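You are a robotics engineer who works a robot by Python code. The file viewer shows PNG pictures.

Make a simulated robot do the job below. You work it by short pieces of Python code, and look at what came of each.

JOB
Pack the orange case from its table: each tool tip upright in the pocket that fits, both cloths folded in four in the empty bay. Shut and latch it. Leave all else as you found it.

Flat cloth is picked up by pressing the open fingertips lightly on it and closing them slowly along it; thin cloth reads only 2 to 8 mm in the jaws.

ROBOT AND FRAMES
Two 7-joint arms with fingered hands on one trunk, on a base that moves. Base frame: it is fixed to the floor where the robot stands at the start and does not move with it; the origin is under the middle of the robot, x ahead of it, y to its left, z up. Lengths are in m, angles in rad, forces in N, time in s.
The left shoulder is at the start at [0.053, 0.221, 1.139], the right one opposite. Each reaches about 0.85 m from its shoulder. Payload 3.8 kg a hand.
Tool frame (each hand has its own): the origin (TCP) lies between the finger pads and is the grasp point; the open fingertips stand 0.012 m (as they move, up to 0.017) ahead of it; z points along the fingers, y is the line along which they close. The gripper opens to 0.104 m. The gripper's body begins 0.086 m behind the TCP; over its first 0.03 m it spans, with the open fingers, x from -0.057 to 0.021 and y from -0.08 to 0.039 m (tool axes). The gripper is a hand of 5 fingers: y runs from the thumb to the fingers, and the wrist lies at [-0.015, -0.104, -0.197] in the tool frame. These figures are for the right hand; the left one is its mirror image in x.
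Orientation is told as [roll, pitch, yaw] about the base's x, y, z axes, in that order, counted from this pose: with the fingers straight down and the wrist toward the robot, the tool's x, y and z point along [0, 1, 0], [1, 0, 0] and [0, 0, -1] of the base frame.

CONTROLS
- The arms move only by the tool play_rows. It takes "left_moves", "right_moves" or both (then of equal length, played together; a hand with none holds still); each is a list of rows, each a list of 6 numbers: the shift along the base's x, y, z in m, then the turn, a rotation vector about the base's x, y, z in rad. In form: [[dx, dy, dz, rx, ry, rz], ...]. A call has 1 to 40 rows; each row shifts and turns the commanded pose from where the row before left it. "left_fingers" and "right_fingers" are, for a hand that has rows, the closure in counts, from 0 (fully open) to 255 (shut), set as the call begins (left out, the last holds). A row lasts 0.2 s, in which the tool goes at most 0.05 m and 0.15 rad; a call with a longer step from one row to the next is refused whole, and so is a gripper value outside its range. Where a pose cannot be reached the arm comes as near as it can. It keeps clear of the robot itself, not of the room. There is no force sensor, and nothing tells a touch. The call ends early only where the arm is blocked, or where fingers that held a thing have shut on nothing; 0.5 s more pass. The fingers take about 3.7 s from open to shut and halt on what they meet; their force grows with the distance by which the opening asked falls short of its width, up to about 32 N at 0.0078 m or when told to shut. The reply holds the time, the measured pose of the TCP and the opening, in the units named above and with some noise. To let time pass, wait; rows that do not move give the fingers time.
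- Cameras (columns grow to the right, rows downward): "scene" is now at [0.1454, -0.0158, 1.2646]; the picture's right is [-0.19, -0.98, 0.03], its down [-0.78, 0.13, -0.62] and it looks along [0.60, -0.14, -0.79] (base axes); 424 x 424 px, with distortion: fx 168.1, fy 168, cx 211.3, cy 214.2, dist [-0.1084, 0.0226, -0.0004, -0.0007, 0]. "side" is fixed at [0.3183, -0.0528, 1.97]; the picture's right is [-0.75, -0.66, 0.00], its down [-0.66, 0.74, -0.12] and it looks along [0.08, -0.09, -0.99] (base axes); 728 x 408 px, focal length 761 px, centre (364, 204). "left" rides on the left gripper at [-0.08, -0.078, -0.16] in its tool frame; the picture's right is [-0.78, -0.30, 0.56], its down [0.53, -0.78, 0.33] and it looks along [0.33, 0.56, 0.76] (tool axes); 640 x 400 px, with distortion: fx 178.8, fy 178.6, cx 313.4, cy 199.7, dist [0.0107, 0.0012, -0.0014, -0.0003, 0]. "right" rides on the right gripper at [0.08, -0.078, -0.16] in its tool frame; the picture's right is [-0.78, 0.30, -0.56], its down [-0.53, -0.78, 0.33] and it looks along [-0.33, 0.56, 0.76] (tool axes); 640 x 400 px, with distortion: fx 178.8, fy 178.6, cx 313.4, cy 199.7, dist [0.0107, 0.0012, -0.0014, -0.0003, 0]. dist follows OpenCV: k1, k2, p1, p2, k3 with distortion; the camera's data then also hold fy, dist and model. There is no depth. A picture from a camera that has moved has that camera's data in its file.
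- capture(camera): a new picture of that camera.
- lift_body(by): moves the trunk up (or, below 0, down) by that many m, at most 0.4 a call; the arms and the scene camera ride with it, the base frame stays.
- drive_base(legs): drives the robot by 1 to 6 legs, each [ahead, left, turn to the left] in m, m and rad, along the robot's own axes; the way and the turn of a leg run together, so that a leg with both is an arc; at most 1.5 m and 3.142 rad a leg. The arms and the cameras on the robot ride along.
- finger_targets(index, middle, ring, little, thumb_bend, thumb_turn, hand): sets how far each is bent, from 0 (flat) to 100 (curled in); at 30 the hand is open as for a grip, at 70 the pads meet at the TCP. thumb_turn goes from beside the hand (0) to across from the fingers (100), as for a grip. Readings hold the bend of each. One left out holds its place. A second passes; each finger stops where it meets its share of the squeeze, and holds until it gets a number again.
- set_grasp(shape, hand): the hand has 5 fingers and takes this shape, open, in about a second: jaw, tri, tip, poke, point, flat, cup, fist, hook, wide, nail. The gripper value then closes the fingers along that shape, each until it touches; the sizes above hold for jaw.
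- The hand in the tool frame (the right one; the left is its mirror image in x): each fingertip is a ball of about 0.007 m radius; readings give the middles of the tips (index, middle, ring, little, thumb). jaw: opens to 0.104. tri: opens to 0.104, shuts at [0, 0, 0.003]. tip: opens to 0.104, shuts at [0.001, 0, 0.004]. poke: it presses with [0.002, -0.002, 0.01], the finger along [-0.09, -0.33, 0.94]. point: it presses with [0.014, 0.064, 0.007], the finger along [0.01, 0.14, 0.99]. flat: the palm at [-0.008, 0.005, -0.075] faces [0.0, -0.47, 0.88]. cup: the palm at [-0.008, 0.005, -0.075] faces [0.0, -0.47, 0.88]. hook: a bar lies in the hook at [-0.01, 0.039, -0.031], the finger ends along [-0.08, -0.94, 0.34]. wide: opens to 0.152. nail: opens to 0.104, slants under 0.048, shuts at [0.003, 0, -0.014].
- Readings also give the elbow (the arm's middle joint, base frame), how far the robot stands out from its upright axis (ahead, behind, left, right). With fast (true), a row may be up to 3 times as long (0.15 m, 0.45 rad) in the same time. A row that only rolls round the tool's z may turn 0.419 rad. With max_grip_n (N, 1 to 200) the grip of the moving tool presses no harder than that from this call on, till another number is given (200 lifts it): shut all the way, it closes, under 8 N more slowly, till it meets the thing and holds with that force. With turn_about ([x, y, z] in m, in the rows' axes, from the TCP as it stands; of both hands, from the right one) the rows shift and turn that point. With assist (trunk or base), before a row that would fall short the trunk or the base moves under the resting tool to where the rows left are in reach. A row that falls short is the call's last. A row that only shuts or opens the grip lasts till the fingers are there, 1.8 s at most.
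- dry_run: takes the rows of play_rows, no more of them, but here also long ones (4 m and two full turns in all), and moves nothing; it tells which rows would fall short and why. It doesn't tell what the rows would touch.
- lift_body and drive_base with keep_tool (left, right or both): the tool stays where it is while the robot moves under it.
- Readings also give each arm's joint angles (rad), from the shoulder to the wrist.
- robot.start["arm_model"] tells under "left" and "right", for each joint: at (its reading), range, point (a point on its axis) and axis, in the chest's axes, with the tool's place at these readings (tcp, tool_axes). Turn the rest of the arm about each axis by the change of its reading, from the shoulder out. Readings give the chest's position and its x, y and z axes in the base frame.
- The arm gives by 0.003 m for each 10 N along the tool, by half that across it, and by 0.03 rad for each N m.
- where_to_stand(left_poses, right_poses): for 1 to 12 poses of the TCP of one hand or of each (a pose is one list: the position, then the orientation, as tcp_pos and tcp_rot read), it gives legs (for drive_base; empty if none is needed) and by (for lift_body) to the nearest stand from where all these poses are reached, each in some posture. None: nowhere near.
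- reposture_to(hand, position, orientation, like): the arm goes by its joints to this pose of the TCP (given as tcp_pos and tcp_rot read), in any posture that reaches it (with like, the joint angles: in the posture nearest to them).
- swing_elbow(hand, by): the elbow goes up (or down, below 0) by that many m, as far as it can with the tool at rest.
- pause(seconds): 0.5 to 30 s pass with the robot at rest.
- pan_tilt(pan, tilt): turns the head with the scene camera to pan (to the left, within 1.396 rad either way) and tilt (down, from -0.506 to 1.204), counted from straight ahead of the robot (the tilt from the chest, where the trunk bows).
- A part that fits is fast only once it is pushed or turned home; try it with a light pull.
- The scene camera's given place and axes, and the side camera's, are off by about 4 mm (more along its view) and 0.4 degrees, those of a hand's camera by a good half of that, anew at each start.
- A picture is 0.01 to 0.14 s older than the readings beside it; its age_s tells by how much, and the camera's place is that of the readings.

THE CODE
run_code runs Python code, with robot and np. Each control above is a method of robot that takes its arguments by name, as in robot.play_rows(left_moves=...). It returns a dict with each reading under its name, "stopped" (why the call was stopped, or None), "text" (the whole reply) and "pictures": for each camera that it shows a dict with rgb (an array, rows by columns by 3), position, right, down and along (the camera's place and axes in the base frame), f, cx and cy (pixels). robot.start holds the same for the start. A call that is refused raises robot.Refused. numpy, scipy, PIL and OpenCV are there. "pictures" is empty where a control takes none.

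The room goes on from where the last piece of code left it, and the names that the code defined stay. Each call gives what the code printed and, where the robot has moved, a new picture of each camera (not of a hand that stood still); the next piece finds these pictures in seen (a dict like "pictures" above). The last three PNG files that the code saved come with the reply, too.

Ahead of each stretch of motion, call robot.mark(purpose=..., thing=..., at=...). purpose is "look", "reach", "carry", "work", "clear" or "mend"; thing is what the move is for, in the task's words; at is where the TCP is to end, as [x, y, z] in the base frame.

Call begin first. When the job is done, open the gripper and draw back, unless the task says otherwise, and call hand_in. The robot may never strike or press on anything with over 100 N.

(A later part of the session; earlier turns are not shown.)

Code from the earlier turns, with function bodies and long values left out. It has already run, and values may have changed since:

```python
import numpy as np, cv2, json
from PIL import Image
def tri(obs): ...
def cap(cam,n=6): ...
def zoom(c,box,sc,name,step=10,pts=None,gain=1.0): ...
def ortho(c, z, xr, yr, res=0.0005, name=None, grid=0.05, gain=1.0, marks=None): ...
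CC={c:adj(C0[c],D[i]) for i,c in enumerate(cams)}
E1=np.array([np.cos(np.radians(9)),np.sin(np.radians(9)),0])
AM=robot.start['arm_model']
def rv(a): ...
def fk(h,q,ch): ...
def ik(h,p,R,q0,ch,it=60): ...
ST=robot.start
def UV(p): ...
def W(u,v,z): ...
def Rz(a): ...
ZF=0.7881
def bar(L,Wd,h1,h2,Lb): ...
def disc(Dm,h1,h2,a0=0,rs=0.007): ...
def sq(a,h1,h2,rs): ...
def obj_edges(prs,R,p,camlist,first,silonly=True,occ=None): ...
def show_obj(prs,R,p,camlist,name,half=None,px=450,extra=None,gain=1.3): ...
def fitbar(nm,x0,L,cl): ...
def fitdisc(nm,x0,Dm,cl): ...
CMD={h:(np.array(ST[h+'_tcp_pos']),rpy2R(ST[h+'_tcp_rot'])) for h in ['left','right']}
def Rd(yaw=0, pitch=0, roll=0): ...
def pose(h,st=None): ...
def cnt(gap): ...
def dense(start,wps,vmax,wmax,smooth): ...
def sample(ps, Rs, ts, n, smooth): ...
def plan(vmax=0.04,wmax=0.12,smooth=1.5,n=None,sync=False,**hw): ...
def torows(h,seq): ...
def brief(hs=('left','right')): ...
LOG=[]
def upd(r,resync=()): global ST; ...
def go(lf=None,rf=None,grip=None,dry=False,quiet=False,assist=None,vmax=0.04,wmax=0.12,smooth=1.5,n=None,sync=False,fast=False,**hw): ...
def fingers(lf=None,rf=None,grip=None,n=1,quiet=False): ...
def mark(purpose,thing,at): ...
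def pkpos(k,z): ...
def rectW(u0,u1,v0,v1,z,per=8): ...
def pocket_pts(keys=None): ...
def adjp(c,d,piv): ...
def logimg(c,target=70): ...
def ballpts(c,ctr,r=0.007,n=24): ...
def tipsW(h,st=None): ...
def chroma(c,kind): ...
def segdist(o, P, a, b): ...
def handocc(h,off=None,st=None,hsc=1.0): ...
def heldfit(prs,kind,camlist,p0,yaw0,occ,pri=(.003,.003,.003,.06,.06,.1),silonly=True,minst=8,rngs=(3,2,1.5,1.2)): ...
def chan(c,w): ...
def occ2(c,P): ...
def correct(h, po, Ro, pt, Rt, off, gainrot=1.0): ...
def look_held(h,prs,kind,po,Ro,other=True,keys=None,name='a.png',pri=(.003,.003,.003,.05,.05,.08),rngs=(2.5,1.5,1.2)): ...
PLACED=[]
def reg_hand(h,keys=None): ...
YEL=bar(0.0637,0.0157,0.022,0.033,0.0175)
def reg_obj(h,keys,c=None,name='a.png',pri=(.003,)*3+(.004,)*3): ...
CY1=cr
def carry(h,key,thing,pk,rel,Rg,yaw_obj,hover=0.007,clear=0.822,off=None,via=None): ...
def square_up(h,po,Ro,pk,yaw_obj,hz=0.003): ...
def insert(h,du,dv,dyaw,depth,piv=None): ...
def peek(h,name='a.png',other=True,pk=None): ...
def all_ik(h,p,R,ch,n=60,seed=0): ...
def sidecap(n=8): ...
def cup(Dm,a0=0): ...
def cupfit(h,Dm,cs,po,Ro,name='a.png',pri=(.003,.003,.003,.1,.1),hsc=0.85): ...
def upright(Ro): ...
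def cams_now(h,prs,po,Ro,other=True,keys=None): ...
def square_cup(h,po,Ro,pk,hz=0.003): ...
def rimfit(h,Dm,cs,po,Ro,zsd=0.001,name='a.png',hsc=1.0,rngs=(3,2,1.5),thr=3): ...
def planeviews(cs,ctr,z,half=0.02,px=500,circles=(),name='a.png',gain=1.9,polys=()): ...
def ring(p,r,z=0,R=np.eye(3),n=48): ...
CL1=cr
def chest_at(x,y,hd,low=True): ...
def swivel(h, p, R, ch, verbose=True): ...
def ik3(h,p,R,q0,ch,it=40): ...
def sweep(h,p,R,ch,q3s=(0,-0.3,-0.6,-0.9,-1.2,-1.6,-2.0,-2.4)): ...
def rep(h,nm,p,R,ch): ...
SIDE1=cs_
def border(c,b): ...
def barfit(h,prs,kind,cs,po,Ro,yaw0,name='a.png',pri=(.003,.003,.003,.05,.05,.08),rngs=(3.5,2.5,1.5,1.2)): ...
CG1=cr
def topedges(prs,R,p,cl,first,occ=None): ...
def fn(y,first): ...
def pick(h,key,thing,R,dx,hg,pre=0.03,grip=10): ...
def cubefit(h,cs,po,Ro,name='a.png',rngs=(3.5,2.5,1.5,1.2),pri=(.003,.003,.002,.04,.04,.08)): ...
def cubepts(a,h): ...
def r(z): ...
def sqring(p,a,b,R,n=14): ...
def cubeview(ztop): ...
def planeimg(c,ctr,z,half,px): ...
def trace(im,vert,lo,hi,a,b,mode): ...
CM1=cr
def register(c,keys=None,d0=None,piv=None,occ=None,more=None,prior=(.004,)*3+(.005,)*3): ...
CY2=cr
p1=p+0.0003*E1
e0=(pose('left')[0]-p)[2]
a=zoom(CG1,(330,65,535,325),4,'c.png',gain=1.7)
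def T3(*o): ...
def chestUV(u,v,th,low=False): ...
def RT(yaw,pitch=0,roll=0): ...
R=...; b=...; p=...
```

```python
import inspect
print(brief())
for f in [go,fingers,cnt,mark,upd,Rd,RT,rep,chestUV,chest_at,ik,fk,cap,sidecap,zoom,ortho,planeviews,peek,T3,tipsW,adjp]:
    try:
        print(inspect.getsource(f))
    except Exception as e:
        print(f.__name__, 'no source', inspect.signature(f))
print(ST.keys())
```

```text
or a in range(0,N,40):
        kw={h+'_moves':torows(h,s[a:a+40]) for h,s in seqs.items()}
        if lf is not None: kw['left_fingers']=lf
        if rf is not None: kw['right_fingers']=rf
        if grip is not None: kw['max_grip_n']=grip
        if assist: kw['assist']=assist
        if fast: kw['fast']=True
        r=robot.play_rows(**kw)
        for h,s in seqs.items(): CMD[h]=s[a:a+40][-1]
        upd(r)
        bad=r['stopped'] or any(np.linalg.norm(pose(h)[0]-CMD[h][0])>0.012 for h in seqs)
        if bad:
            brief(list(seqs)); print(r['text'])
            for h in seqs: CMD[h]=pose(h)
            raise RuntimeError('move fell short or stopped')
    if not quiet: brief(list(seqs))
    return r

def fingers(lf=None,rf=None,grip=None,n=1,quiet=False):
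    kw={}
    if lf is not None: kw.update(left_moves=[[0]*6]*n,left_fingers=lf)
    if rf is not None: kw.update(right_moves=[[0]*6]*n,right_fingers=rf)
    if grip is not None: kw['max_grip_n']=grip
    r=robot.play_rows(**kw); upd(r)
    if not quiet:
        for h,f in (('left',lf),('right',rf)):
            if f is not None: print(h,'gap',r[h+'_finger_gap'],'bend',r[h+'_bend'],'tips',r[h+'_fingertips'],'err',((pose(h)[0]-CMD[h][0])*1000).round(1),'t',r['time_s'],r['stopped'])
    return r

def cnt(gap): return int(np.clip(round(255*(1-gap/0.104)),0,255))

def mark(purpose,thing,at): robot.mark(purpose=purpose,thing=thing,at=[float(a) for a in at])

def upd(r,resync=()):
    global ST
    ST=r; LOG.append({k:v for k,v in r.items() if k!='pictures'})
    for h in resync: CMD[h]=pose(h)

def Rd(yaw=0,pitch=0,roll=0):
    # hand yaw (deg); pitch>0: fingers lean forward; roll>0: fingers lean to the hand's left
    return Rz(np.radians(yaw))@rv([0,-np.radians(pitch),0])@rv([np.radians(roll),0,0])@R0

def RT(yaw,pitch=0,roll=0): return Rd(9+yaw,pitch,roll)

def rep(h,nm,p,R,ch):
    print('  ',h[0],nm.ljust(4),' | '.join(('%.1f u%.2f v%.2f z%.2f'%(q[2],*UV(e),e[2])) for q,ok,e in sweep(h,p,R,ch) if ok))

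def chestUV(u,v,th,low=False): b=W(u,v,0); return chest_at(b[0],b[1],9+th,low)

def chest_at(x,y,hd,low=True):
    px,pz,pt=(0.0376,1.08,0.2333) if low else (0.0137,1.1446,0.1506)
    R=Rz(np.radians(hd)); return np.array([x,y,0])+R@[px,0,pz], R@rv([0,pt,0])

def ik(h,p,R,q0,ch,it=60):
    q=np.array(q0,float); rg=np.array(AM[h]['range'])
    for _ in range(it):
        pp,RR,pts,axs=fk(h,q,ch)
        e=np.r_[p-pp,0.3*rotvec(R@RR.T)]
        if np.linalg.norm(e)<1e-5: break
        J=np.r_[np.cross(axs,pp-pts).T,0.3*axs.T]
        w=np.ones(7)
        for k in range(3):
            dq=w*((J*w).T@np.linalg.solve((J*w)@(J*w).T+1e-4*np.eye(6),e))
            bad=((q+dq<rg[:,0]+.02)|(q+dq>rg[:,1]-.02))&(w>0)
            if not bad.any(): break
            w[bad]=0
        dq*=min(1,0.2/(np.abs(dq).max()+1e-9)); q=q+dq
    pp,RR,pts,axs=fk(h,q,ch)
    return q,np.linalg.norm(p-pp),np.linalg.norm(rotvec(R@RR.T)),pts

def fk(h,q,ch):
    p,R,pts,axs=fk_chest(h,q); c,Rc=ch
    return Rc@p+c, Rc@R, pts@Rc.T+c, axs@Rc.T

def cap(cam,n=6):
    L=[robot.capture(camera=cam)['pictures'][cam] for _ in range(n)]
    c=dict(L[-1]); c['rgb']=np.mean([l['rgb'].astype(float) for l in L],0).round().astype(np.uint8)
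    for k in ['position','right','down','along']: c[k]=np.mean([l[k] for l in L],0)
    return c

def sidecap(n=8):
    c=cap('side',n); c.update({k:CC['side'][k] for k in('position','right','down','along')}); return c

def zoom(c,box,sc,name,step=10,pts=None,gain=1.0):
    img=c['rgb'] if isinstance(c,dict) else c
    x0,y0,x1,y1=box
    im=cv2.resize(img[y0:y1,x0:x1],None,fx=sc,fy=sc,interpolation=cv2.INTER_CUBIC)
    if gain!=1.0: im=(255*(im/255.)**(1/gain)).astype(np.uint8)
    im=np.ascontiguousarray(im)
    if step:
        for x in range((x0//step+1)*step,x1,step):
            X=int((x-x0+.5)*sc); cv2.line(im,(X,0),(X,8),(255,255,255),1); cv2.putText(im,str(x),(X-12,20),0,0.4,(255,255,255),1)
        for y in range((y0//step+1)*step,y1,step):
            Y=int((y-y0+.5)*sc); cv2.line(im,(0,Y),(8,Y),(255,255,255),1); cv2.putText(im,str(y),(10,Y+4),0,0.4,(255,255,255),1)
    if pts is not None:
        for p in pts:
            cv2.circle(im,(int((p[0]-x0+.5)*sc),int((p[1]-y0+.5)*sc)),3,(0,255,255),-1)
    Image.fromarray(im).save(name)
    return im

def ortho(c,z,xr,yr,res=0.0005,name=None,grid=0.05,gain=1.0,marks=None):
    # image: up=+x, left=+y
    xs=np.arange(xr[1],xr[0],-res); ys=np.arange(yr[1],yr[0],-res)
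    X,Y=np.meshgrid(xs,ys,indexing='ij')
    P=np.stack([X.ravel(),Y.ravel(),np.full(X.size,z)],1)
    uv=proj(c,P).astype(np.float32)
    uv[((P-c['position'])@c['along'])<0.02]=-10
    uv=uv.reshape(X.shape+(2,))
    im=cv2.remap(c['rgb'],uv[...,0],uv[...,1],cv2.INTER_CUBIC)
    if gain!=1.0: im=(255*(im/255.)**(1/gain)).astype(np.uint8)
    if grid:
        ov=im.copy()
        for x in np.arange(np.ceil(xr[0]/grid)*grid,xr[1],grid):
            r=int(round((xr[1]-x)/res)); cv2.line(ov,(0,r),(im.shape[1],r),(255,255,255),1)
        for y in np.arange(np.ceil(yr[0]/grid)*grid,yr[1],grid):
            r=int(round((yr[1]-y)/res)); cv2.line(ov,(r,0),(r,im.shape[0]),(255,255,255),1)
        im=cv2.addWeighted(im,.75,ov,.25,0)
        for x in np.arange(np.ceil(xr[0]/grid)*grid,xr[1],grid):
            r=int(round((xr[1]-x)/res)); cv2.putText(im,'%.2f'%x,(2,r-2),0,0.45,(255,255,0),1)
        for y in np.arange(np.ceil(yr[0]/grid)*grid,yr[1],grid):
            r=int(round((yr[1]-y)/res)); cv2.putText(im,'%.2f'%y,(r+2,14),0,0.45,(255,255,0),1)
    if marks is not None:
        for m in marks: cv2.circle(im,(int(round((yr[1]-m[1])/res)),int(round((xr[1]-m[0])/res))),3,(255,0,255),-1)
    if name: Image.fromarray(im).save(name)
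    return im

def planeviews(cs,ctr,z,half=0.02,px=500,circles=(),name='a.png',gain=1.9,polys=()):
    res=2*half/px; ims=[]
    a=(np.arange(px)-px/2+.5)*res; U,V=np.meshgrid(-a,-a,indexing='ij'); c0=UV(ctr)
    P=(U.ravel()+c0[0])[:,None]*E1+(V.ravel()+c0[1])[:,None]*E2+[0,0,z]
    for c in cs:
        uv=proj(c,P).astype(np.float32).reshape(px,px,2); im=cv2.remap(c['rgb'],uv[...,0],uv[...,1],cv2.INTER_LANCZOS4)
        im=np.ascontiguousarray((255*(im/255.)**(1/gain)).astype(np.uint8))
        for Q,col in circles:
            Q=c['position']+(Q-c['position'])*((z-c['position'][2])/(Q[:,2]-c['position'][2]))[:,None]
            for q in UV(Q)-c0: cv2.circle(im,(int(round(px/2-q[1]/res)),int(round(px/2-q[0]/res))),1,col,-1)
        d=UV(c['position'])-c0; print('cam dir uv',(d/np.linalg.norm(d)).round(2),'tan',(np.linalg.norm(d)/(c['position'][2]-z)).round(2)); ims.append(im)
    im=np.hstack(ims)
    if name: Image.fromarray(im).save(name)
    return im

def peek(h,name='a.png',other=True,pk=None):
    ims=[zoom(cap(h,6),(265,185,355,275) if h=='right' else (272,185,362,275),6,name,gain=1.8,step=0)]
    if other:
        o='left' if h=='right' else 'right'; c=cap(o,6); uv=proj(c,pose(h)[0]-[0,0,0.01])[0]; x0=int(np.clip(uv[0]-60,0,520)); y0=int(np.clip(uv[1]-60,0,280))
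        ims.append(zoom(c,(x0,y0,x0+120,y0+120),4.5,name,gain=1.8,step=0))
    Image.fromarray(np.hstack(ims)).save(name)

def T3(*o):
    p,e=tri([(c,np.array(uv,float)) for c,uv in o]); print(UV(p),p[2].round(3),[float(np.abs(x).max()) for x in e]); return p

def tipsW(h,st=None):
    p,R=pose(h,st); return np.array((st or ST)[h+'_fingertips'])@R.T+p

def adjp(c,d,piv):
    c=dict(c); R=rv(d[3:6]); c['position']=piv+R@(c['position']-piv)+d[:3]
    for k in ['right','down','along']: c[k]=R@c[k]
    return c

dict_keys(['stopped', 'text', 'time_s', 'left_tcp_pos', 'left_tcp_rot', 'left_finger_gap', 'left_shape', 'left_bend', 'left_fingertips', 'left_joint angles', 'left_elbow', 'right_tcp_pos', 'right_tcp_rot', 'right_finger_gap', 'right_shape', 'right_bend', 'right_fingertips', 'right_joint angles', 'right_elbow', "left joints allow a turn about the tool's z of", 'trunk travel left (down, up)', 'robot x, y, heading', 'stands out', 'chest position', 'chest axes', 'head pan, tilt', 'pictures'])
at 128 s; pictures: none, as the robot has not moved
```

```python
brief()
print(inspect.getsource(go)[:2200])
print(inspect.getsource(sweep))
print(ST['text'])
cs=cap('scene',8); sd=sidecap()
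Image.fromarray(cv2.resize(cs['rgb'],None,fx=2,fy=2,interpolation=cv2.INTER_CUBIC)).save('a.png')
Image.fromarray(cv2.resize(sd['rgb'],None,fx=1.6,fy=1.6,interpolation=cv2.INTER_CUBIC)).save('b.png')
cl=cap('left',6)
Image.fromarray(cv2.resize(cl['rgb'],None,fx=1.8,fy=1.8,interpolation=cv2.INTER_CUBIC)).save('c.png')
```

```text
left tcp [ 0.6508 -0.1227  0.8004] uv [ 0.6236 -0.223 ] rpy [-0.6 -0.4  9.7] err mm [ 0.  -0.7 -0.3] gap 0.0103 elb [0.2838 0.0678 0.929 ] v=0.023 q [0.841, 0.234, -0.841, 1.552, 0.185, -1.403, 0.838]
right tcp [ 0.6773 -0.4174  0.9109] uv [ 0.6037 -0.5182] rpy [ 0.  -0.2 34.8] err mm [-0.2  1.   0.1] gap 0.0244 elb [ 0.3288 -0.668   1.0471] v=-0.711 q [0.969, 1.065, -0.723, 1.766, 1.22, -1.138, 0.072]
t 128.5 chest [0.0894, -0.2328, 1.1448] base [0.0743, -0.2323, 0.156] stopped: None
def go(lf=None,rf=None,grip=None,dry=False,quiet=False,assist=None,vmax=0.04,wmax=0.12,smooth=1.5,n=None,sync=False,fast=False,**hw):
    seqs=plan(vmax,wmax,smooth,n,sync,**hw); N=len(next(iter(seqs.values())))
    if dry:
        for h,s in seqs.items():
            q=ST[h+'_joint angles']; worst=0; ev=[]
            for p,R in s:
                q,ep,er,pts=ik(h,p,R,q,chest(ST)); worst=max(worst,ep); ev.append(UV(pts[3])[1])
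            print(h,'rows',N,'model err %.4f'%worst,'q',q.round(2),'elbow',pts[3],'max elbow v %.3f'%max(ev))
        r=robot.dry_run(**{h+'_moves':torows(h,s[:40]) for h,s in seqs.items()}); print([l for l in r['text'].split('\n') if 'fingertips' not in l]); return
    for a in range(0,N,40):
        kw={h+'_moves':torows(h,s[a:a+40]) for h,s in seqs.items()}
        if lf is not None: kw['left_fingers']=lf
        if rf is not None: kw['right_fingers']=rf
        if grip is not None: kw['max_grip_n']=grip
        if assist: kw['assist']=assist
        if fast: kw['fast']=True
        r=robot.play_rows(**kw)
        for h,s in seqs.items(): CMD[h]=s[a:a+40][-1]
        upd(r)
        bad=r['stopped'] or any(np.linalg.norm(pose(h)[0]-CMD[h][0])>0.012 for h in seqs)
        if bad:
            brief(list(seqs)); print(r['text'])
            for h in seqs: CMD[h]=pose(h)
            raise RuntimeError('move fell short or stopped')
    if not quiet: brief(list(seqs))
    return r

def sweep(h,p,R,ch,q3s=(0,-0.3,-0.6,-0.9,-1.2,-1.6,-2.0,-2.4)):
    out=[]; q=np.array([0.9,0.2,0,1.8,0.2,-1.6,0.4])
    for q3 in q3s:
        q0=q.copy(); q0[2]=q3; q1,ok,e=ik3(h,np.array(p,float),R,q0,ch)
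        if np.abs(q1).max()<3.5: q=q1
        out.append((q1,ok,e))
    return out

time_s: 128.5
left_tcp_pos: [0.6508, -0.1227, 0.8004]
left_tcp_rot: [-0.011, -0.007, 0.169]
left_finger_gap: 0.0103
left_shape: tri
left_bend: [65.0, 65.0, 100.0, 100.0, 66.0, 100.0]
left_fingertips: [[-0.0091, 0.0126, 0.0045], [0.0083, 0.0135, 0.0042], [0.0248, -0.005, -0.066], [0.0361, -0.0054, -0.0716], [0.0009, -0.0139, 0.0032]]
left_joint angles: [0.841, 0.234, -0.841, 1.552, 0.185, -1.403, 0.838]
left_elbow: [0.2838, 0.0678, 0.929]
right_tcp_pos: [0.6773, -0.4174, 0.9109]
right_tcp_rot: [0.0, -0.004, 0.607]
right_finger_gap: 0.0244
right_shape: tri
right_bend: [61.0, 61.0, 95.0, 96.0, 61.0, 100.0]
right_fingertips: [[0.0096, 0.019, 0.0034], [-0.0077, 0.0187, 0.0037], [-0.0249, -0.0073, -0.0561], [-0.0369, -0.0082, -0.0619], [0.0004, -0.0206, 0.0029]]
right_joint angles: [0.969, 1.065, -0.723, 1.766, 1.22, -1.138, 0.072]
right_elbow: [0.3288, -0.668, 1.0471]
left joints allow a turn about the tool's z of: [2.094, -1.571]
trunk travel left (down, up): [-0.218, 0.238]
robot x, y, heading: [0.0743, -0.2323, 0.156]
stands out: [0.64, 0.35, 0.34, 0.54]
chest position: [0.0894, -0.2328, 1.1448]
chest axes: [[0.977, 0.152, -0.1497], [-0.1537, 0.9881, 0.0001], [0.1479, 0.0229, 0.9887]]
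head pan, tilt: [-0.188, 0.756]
at 128 s; pictures: a.png, b.png, c.png
```

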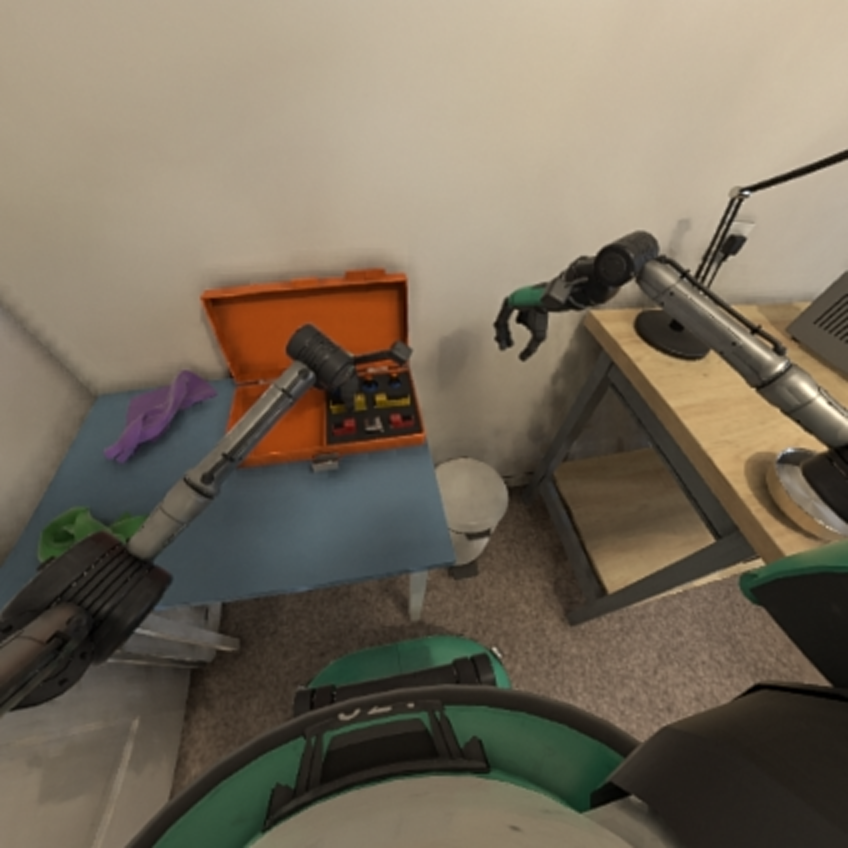

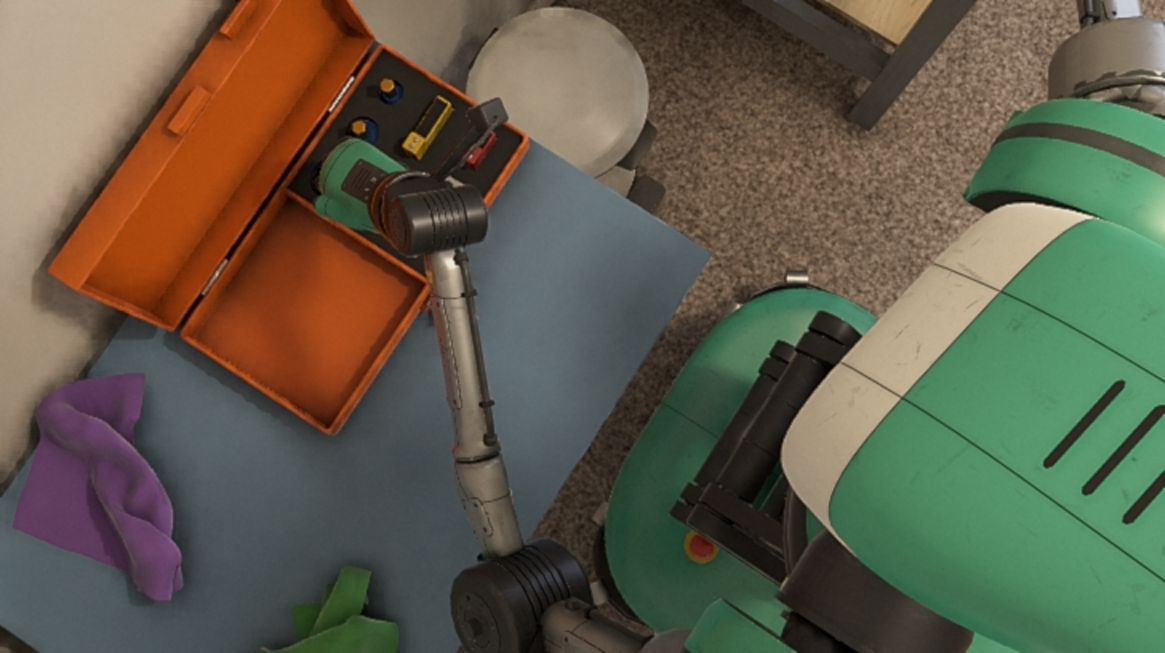

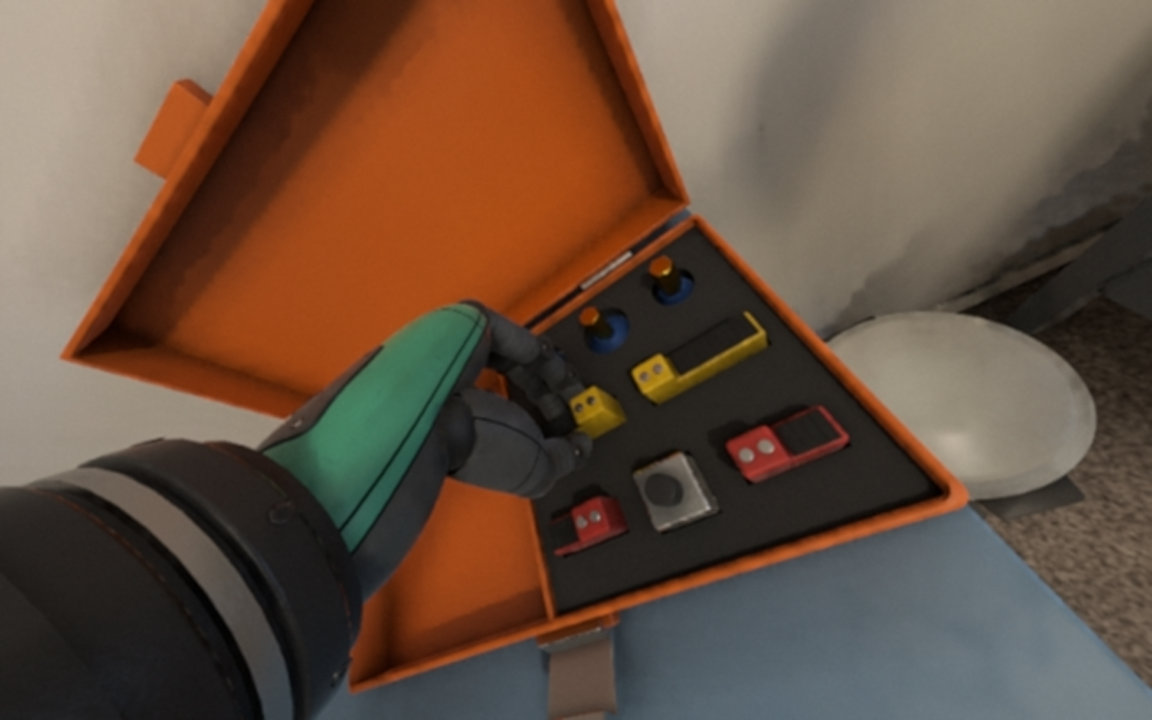

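```python
p0=CMD['left'][0].copy()
tgt=W(0.585,-0.12,0.92)
mark('clear','tool tip',tgt)
fingers(lf=cnt(0.026))
go(left=[(p0+[0,0,0.02],None,0.012),(p0+[0,0,0.06],None,0.025),(tgt,RT(0))])
PLACED.append((YEL,Rz(np.radians(-81)),pkpos('LL',ZF-0.012)))
cl=cap('left',6); cr=cap('right',6); sd=sidecap()
Image.fromarray(cv2.resize(cl['rgb'],None,fx=1.8,fy=1.8,interpolation=cv2.INTER_CUBIC)).save('c.png')
zoom(sd,(170,10,350,190),5,'b.png',gain=1.6)
```

```text
left gap 0.0251 bend [60.0, 60.0, 97.0, 97.0, 61.0, 100.0] tips [[-0.0081, 0.0208, 0.004], [0.0089, 0.0201, 0.004], [0.0247, -0.006, -0.058], [0.0368, -0.0076, -0.0628], [0.0, -0.0213, 0.0021]] err [ 0.2 -0.7 -0.4] t 129.9 None
left tcp [ 0.5965 -0.0273  0.9203] uv [ 0.5849 -0.1203] rpy [-0.2 -0.1  8.8] err mm [-0.1 -0.3  0.3] gap 0.0255 elb [0.2626 0.142  0.9511] v=0.099 q [0.85, 0.49, -0.604, 1.953, 0.436, -1.689, 0.703]
t 132.0 chest [0.0895, -0.2328, 1.1444] base [0.0743, -0.2323, 0.156] stopped: None
at 132 s; pictures: scene, left, side, c.png, b.png
```

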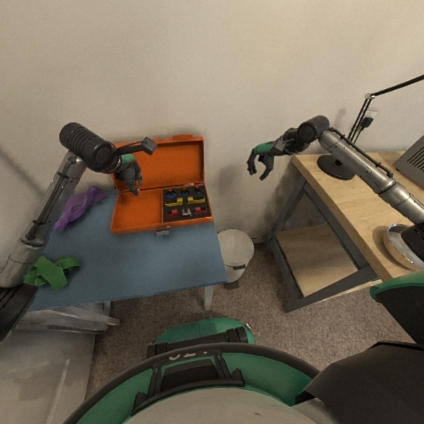

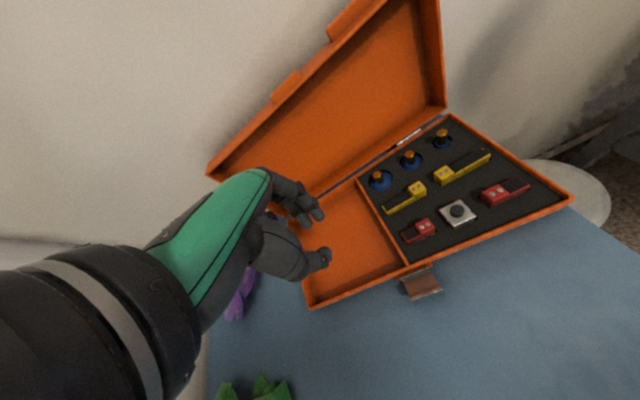

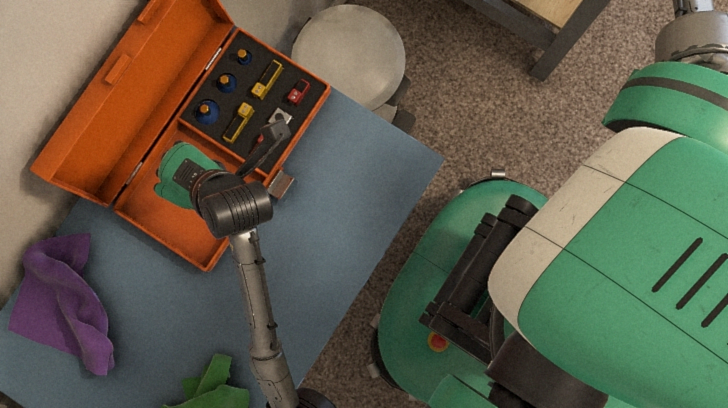

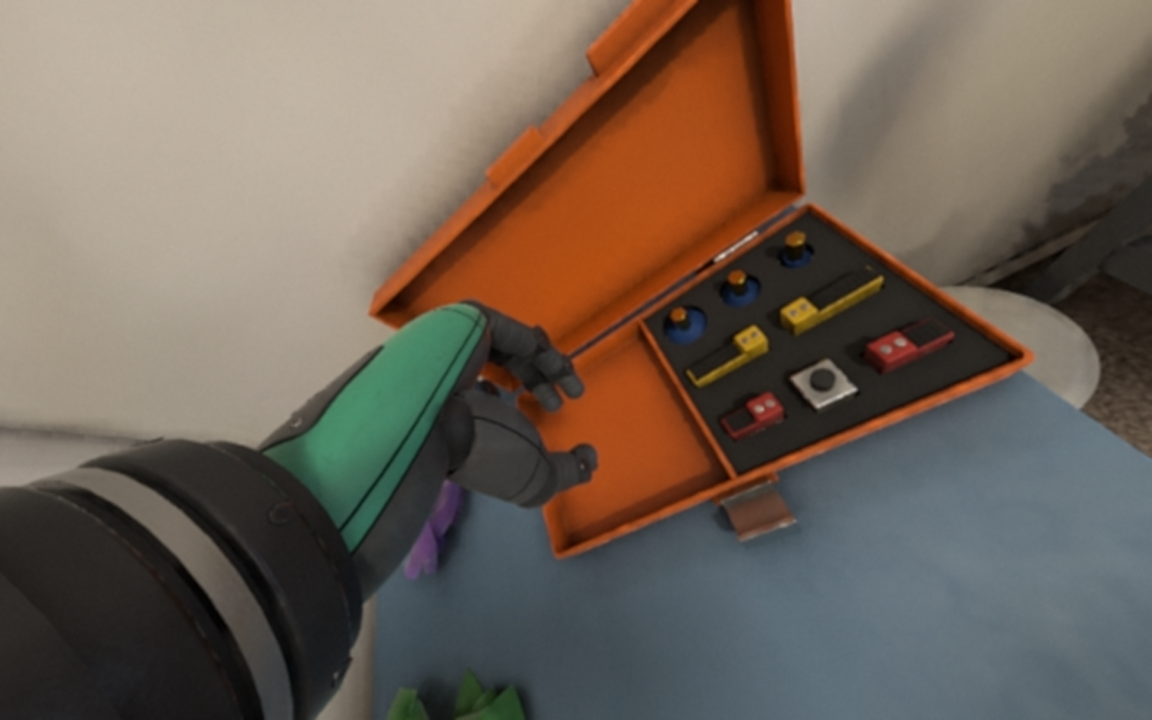

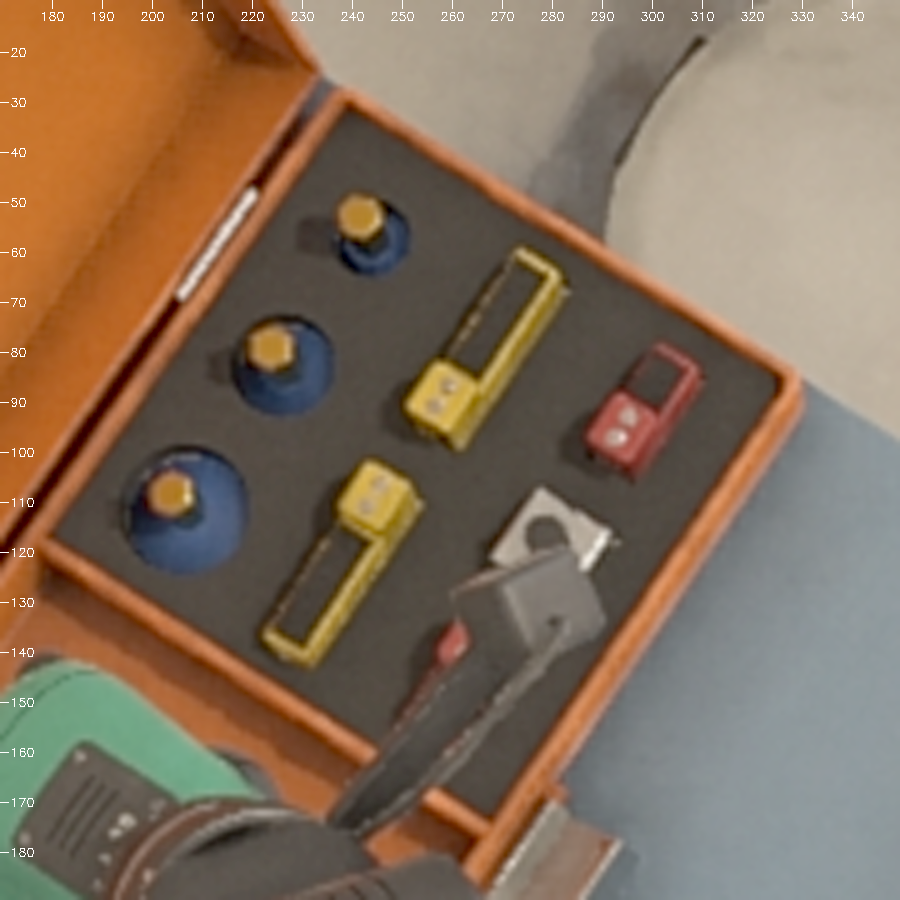

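```python
CL2=cl
zoom(cl,(350,110,590,310),5,'a.png',gain=1.7)
cs=cap('scene',10)
zoom(cs,(10,170,130,300),7,'b.png',gain=1.7)
```

```text
at 132 s; pictures: a.png, b.png
```

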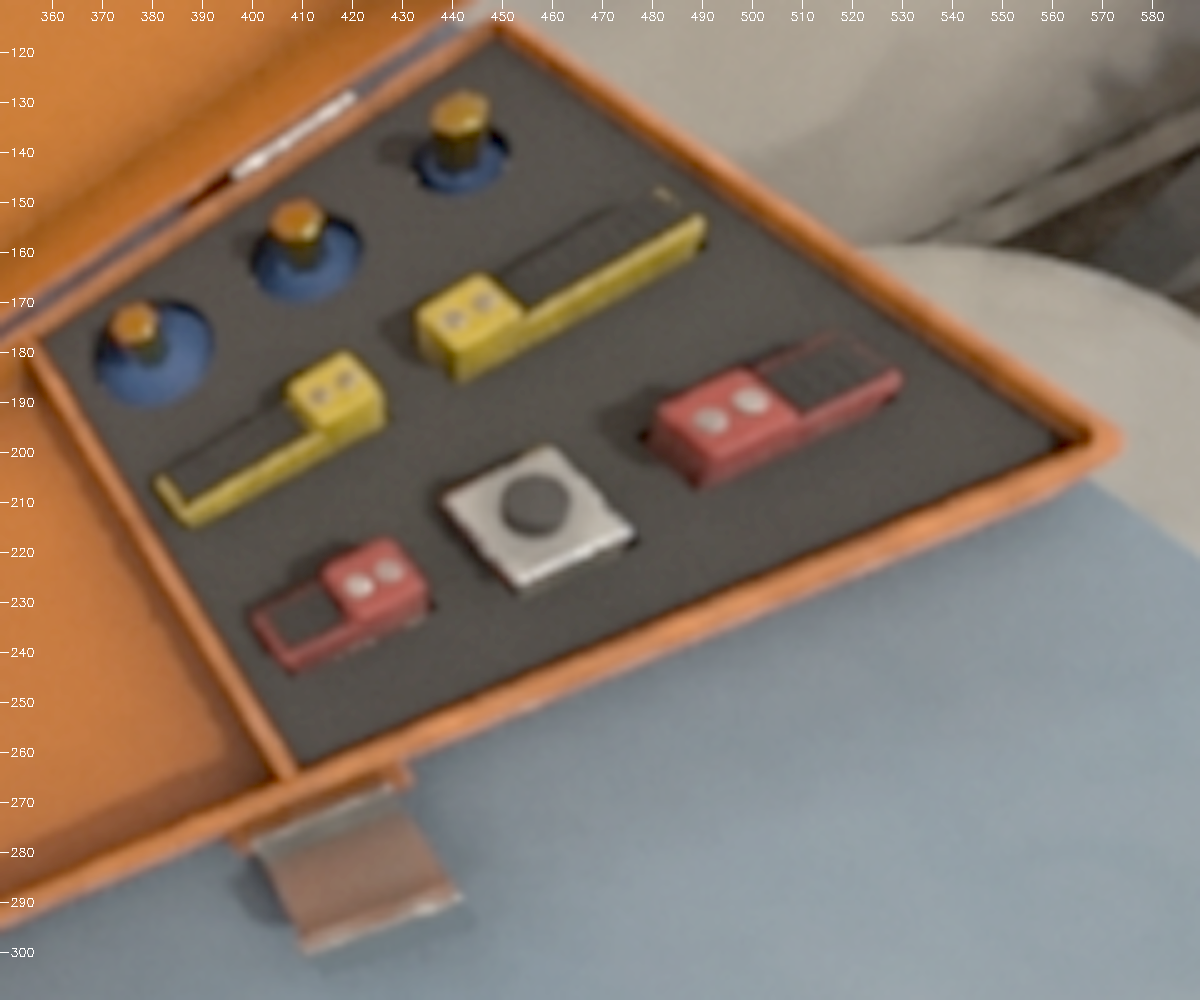

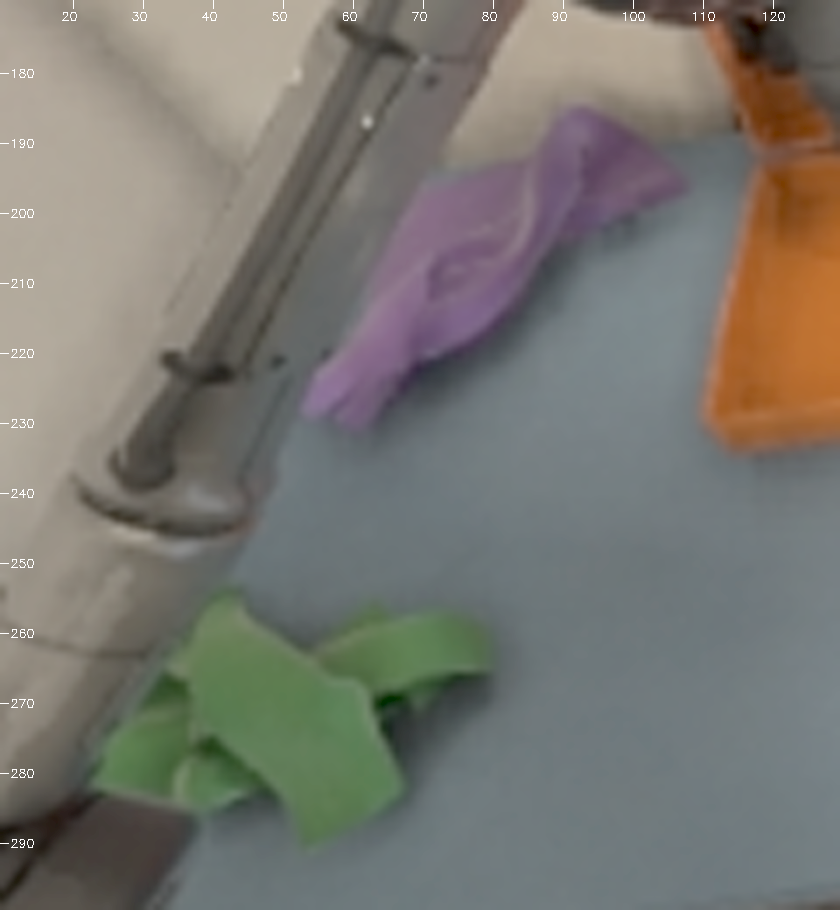

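```python
crg,x=reg_hand('left')
ims=[show_obj(prs,R_,p_,[crg],None,px=330,gain=1.7) for prs,R_,p_ in PLACED]
print(len(ims))
while len(ims)%4: ims.append(np.zeros_like(ims[0]))
Image.fromarray(np.vstack([np.hstack(ims[i:i+4]) for i in range(0,len(ims),4)])).save('a.png')
```

```text
offset [ 0.0026  0.0014 -0.0023 -0.0188 -0.0088 -0.0009] [134, 24] 0.12 [0.0004 0.0006 0.0008]
8
at 132 s; pictures: a.png
```

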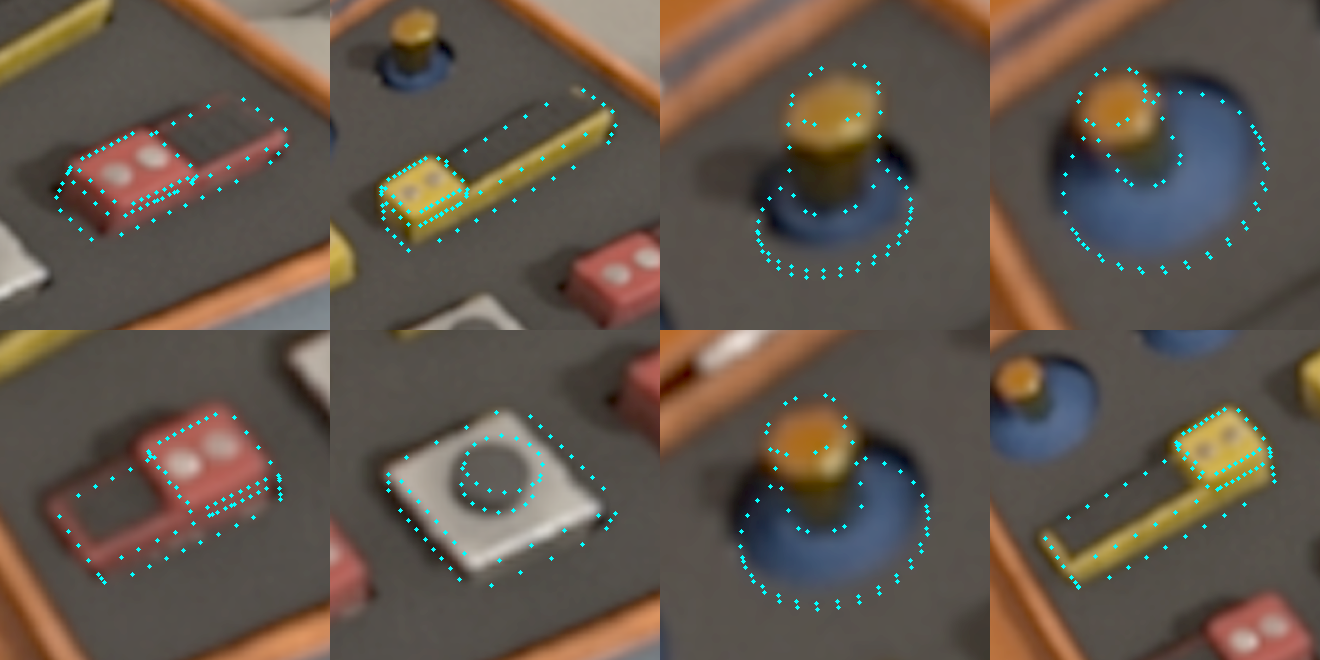

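```python
print(AM['left']['range']); print(AM['right']['range'])
# fingertip z vs gap in tri shape
rows=sorted({(round(l[h+'_finger_gap'],3),h,tuple(np.round(np.array(l[h+'_fingertips'])[[0,1,4]][:,1:].ravel(),4))) for l in LOG for h in('left','right') if l.get(h+'_shape')=='tri'})
last=None
for g,h,t in rows:
    if (g,h)!=last: print(g,h,[float(a) for a in t])
    last=(g,h)
print(CC.keys())
for k in CC: print(k,CC[k]['position'])
zoom(CC['scene'],(40,190,200,330),6,'a.png',gain=1.5)
Image.fromarray(cv2.resize(CC['left']['rgb'],None,fx=1.8,fy=1.8,interpolation=cv2.INTER_CUBIC)).save('b.png')
```

```text
[[-1.15192, 2.96706], [-0.40143, 2.56563], [-2.56563, 2.56563], [0.03491, 2.51327], [-2.86234, 2.86234], [-2.00713, 2.00713], [-3.00197, 3.00197]]
[[-1.15192, 2.96706], [-0.40143, 2.56563], [-2.56563, 2.56563], [0.03491, 2.51327], [-2.86234, 2.86234], [-2.00713, 2.00713], [-3.00197, 3.00197]]
0.003 right [0.0057, 0.0029, 0.0094, 0.0039, -0.0113, 0.003]
0.004 left [0.0073, 0.004, 0.0084, 0.0041, -0.0106, 0.0025]
0.004 right [0.0057, 0.0029, 0.0089, 0.0036, -0.0104, 0.0037]
0.005 left [0.0088, 0.0032, 0.0097, 0.0044, -0.0109, 0.0022]
0.005 right [0.0061, 0.0034, 0.0105, 0.0032, -0.0111, 0.0032]
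0.01 left [0.0126, 0.0045, 0.0135, 0.0042, -0.0139, 0.0032]
0.01 right [0.0143, 0.004, 0.0132, 0.0037, -0.0127, 0.0026]
0.011 right [0.0106, 0.0041, 0.0124, 0.004, -0.015, 0.0031]
0.012 left [0.0104, 0.004, 0.0123, 0.0038, -0.015, 0.0027]
0.012 right [0.0111, 0.0039, 0.0117, 0.0029, -0.0147, 0.003]
0.019 left [0.0156, 0.0041, 0.0157, 0.004, -0.0218, 0.0029]
0.02 left [0.0158, 0.0043, 0.0163, 0.0035, -0.0218, 0.0028]
0.021 left [0.0166, 0.0035, 0.0163, 0.0035, -0.0222, 0.003]
0.023 left [0.0188, 0.0039, 0.0189, 0.0044, -0.0208, 0.003]
0.024 right [0.0181, 0.0037, 0.0189, 0.0042, -0.0201, 0.0022]
0.025 left [0.0202, 0.0041, 0.0197, 0.0045, -0.0208, 0.0032]
0.026 left [0.0209, 0.0044, 0.0201, 0.0038, -0.0211, 0.0033]
0.026 right [0.0195, 0.0039, 0.0204, 0.0035, -0.0218, 0.0029]
0.028 left [0.021, 0.0044, 0.0223, 0.0043, -0.0237, 0.0028]
0.029 left [0.0221, 0.0044, 0.0223, 0.0044, -0.0232, 0.003]
0.029 right [0.0207, 0.0045, 0.0206, 0.0031, -0.0237, 0.0034]
0.031 right [0.022, 0.0036, 0.0221, 0.0044, -0.0229, 0.003]
0.033 right [0.0239, 0.004, 0.0239, 0.0035, -0.0256, 0.0027]
0.034 left [0.0238, 0.0041, 0.0243, 0.0041, -0.0247, 0.0029]
0.035 left [0.0245, 0.0051, 0.023, 0.0033, -0.026, 0.0031]
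0.04 right [0.0268, 0.0029, 0.0271, 0.0031, -0.0275, 0.0026]
0.043 left [0.0288, 0.0045, 0.0285, 0.0044, -0.0304, 0.0037]
0.102 left [0.0582, 0.0035, 0.0584, 0.0037, -0.0591, 0.0023]
0.102 right [0.0577, 0.0038, 0.0586, 0.004, -0.0595, 0.002]
dict_keys(['side', 'scene', 'left', 'right'])
side [ 0.3184 -0.052   1.9711]
scene [ 0.1461 -0.0185  1.2637]
left [0.5122 0.0187 1.1337]
right [ 0.3884 -0.2734  1.0265]
at 132 s; pictures: a.png, b.png
```

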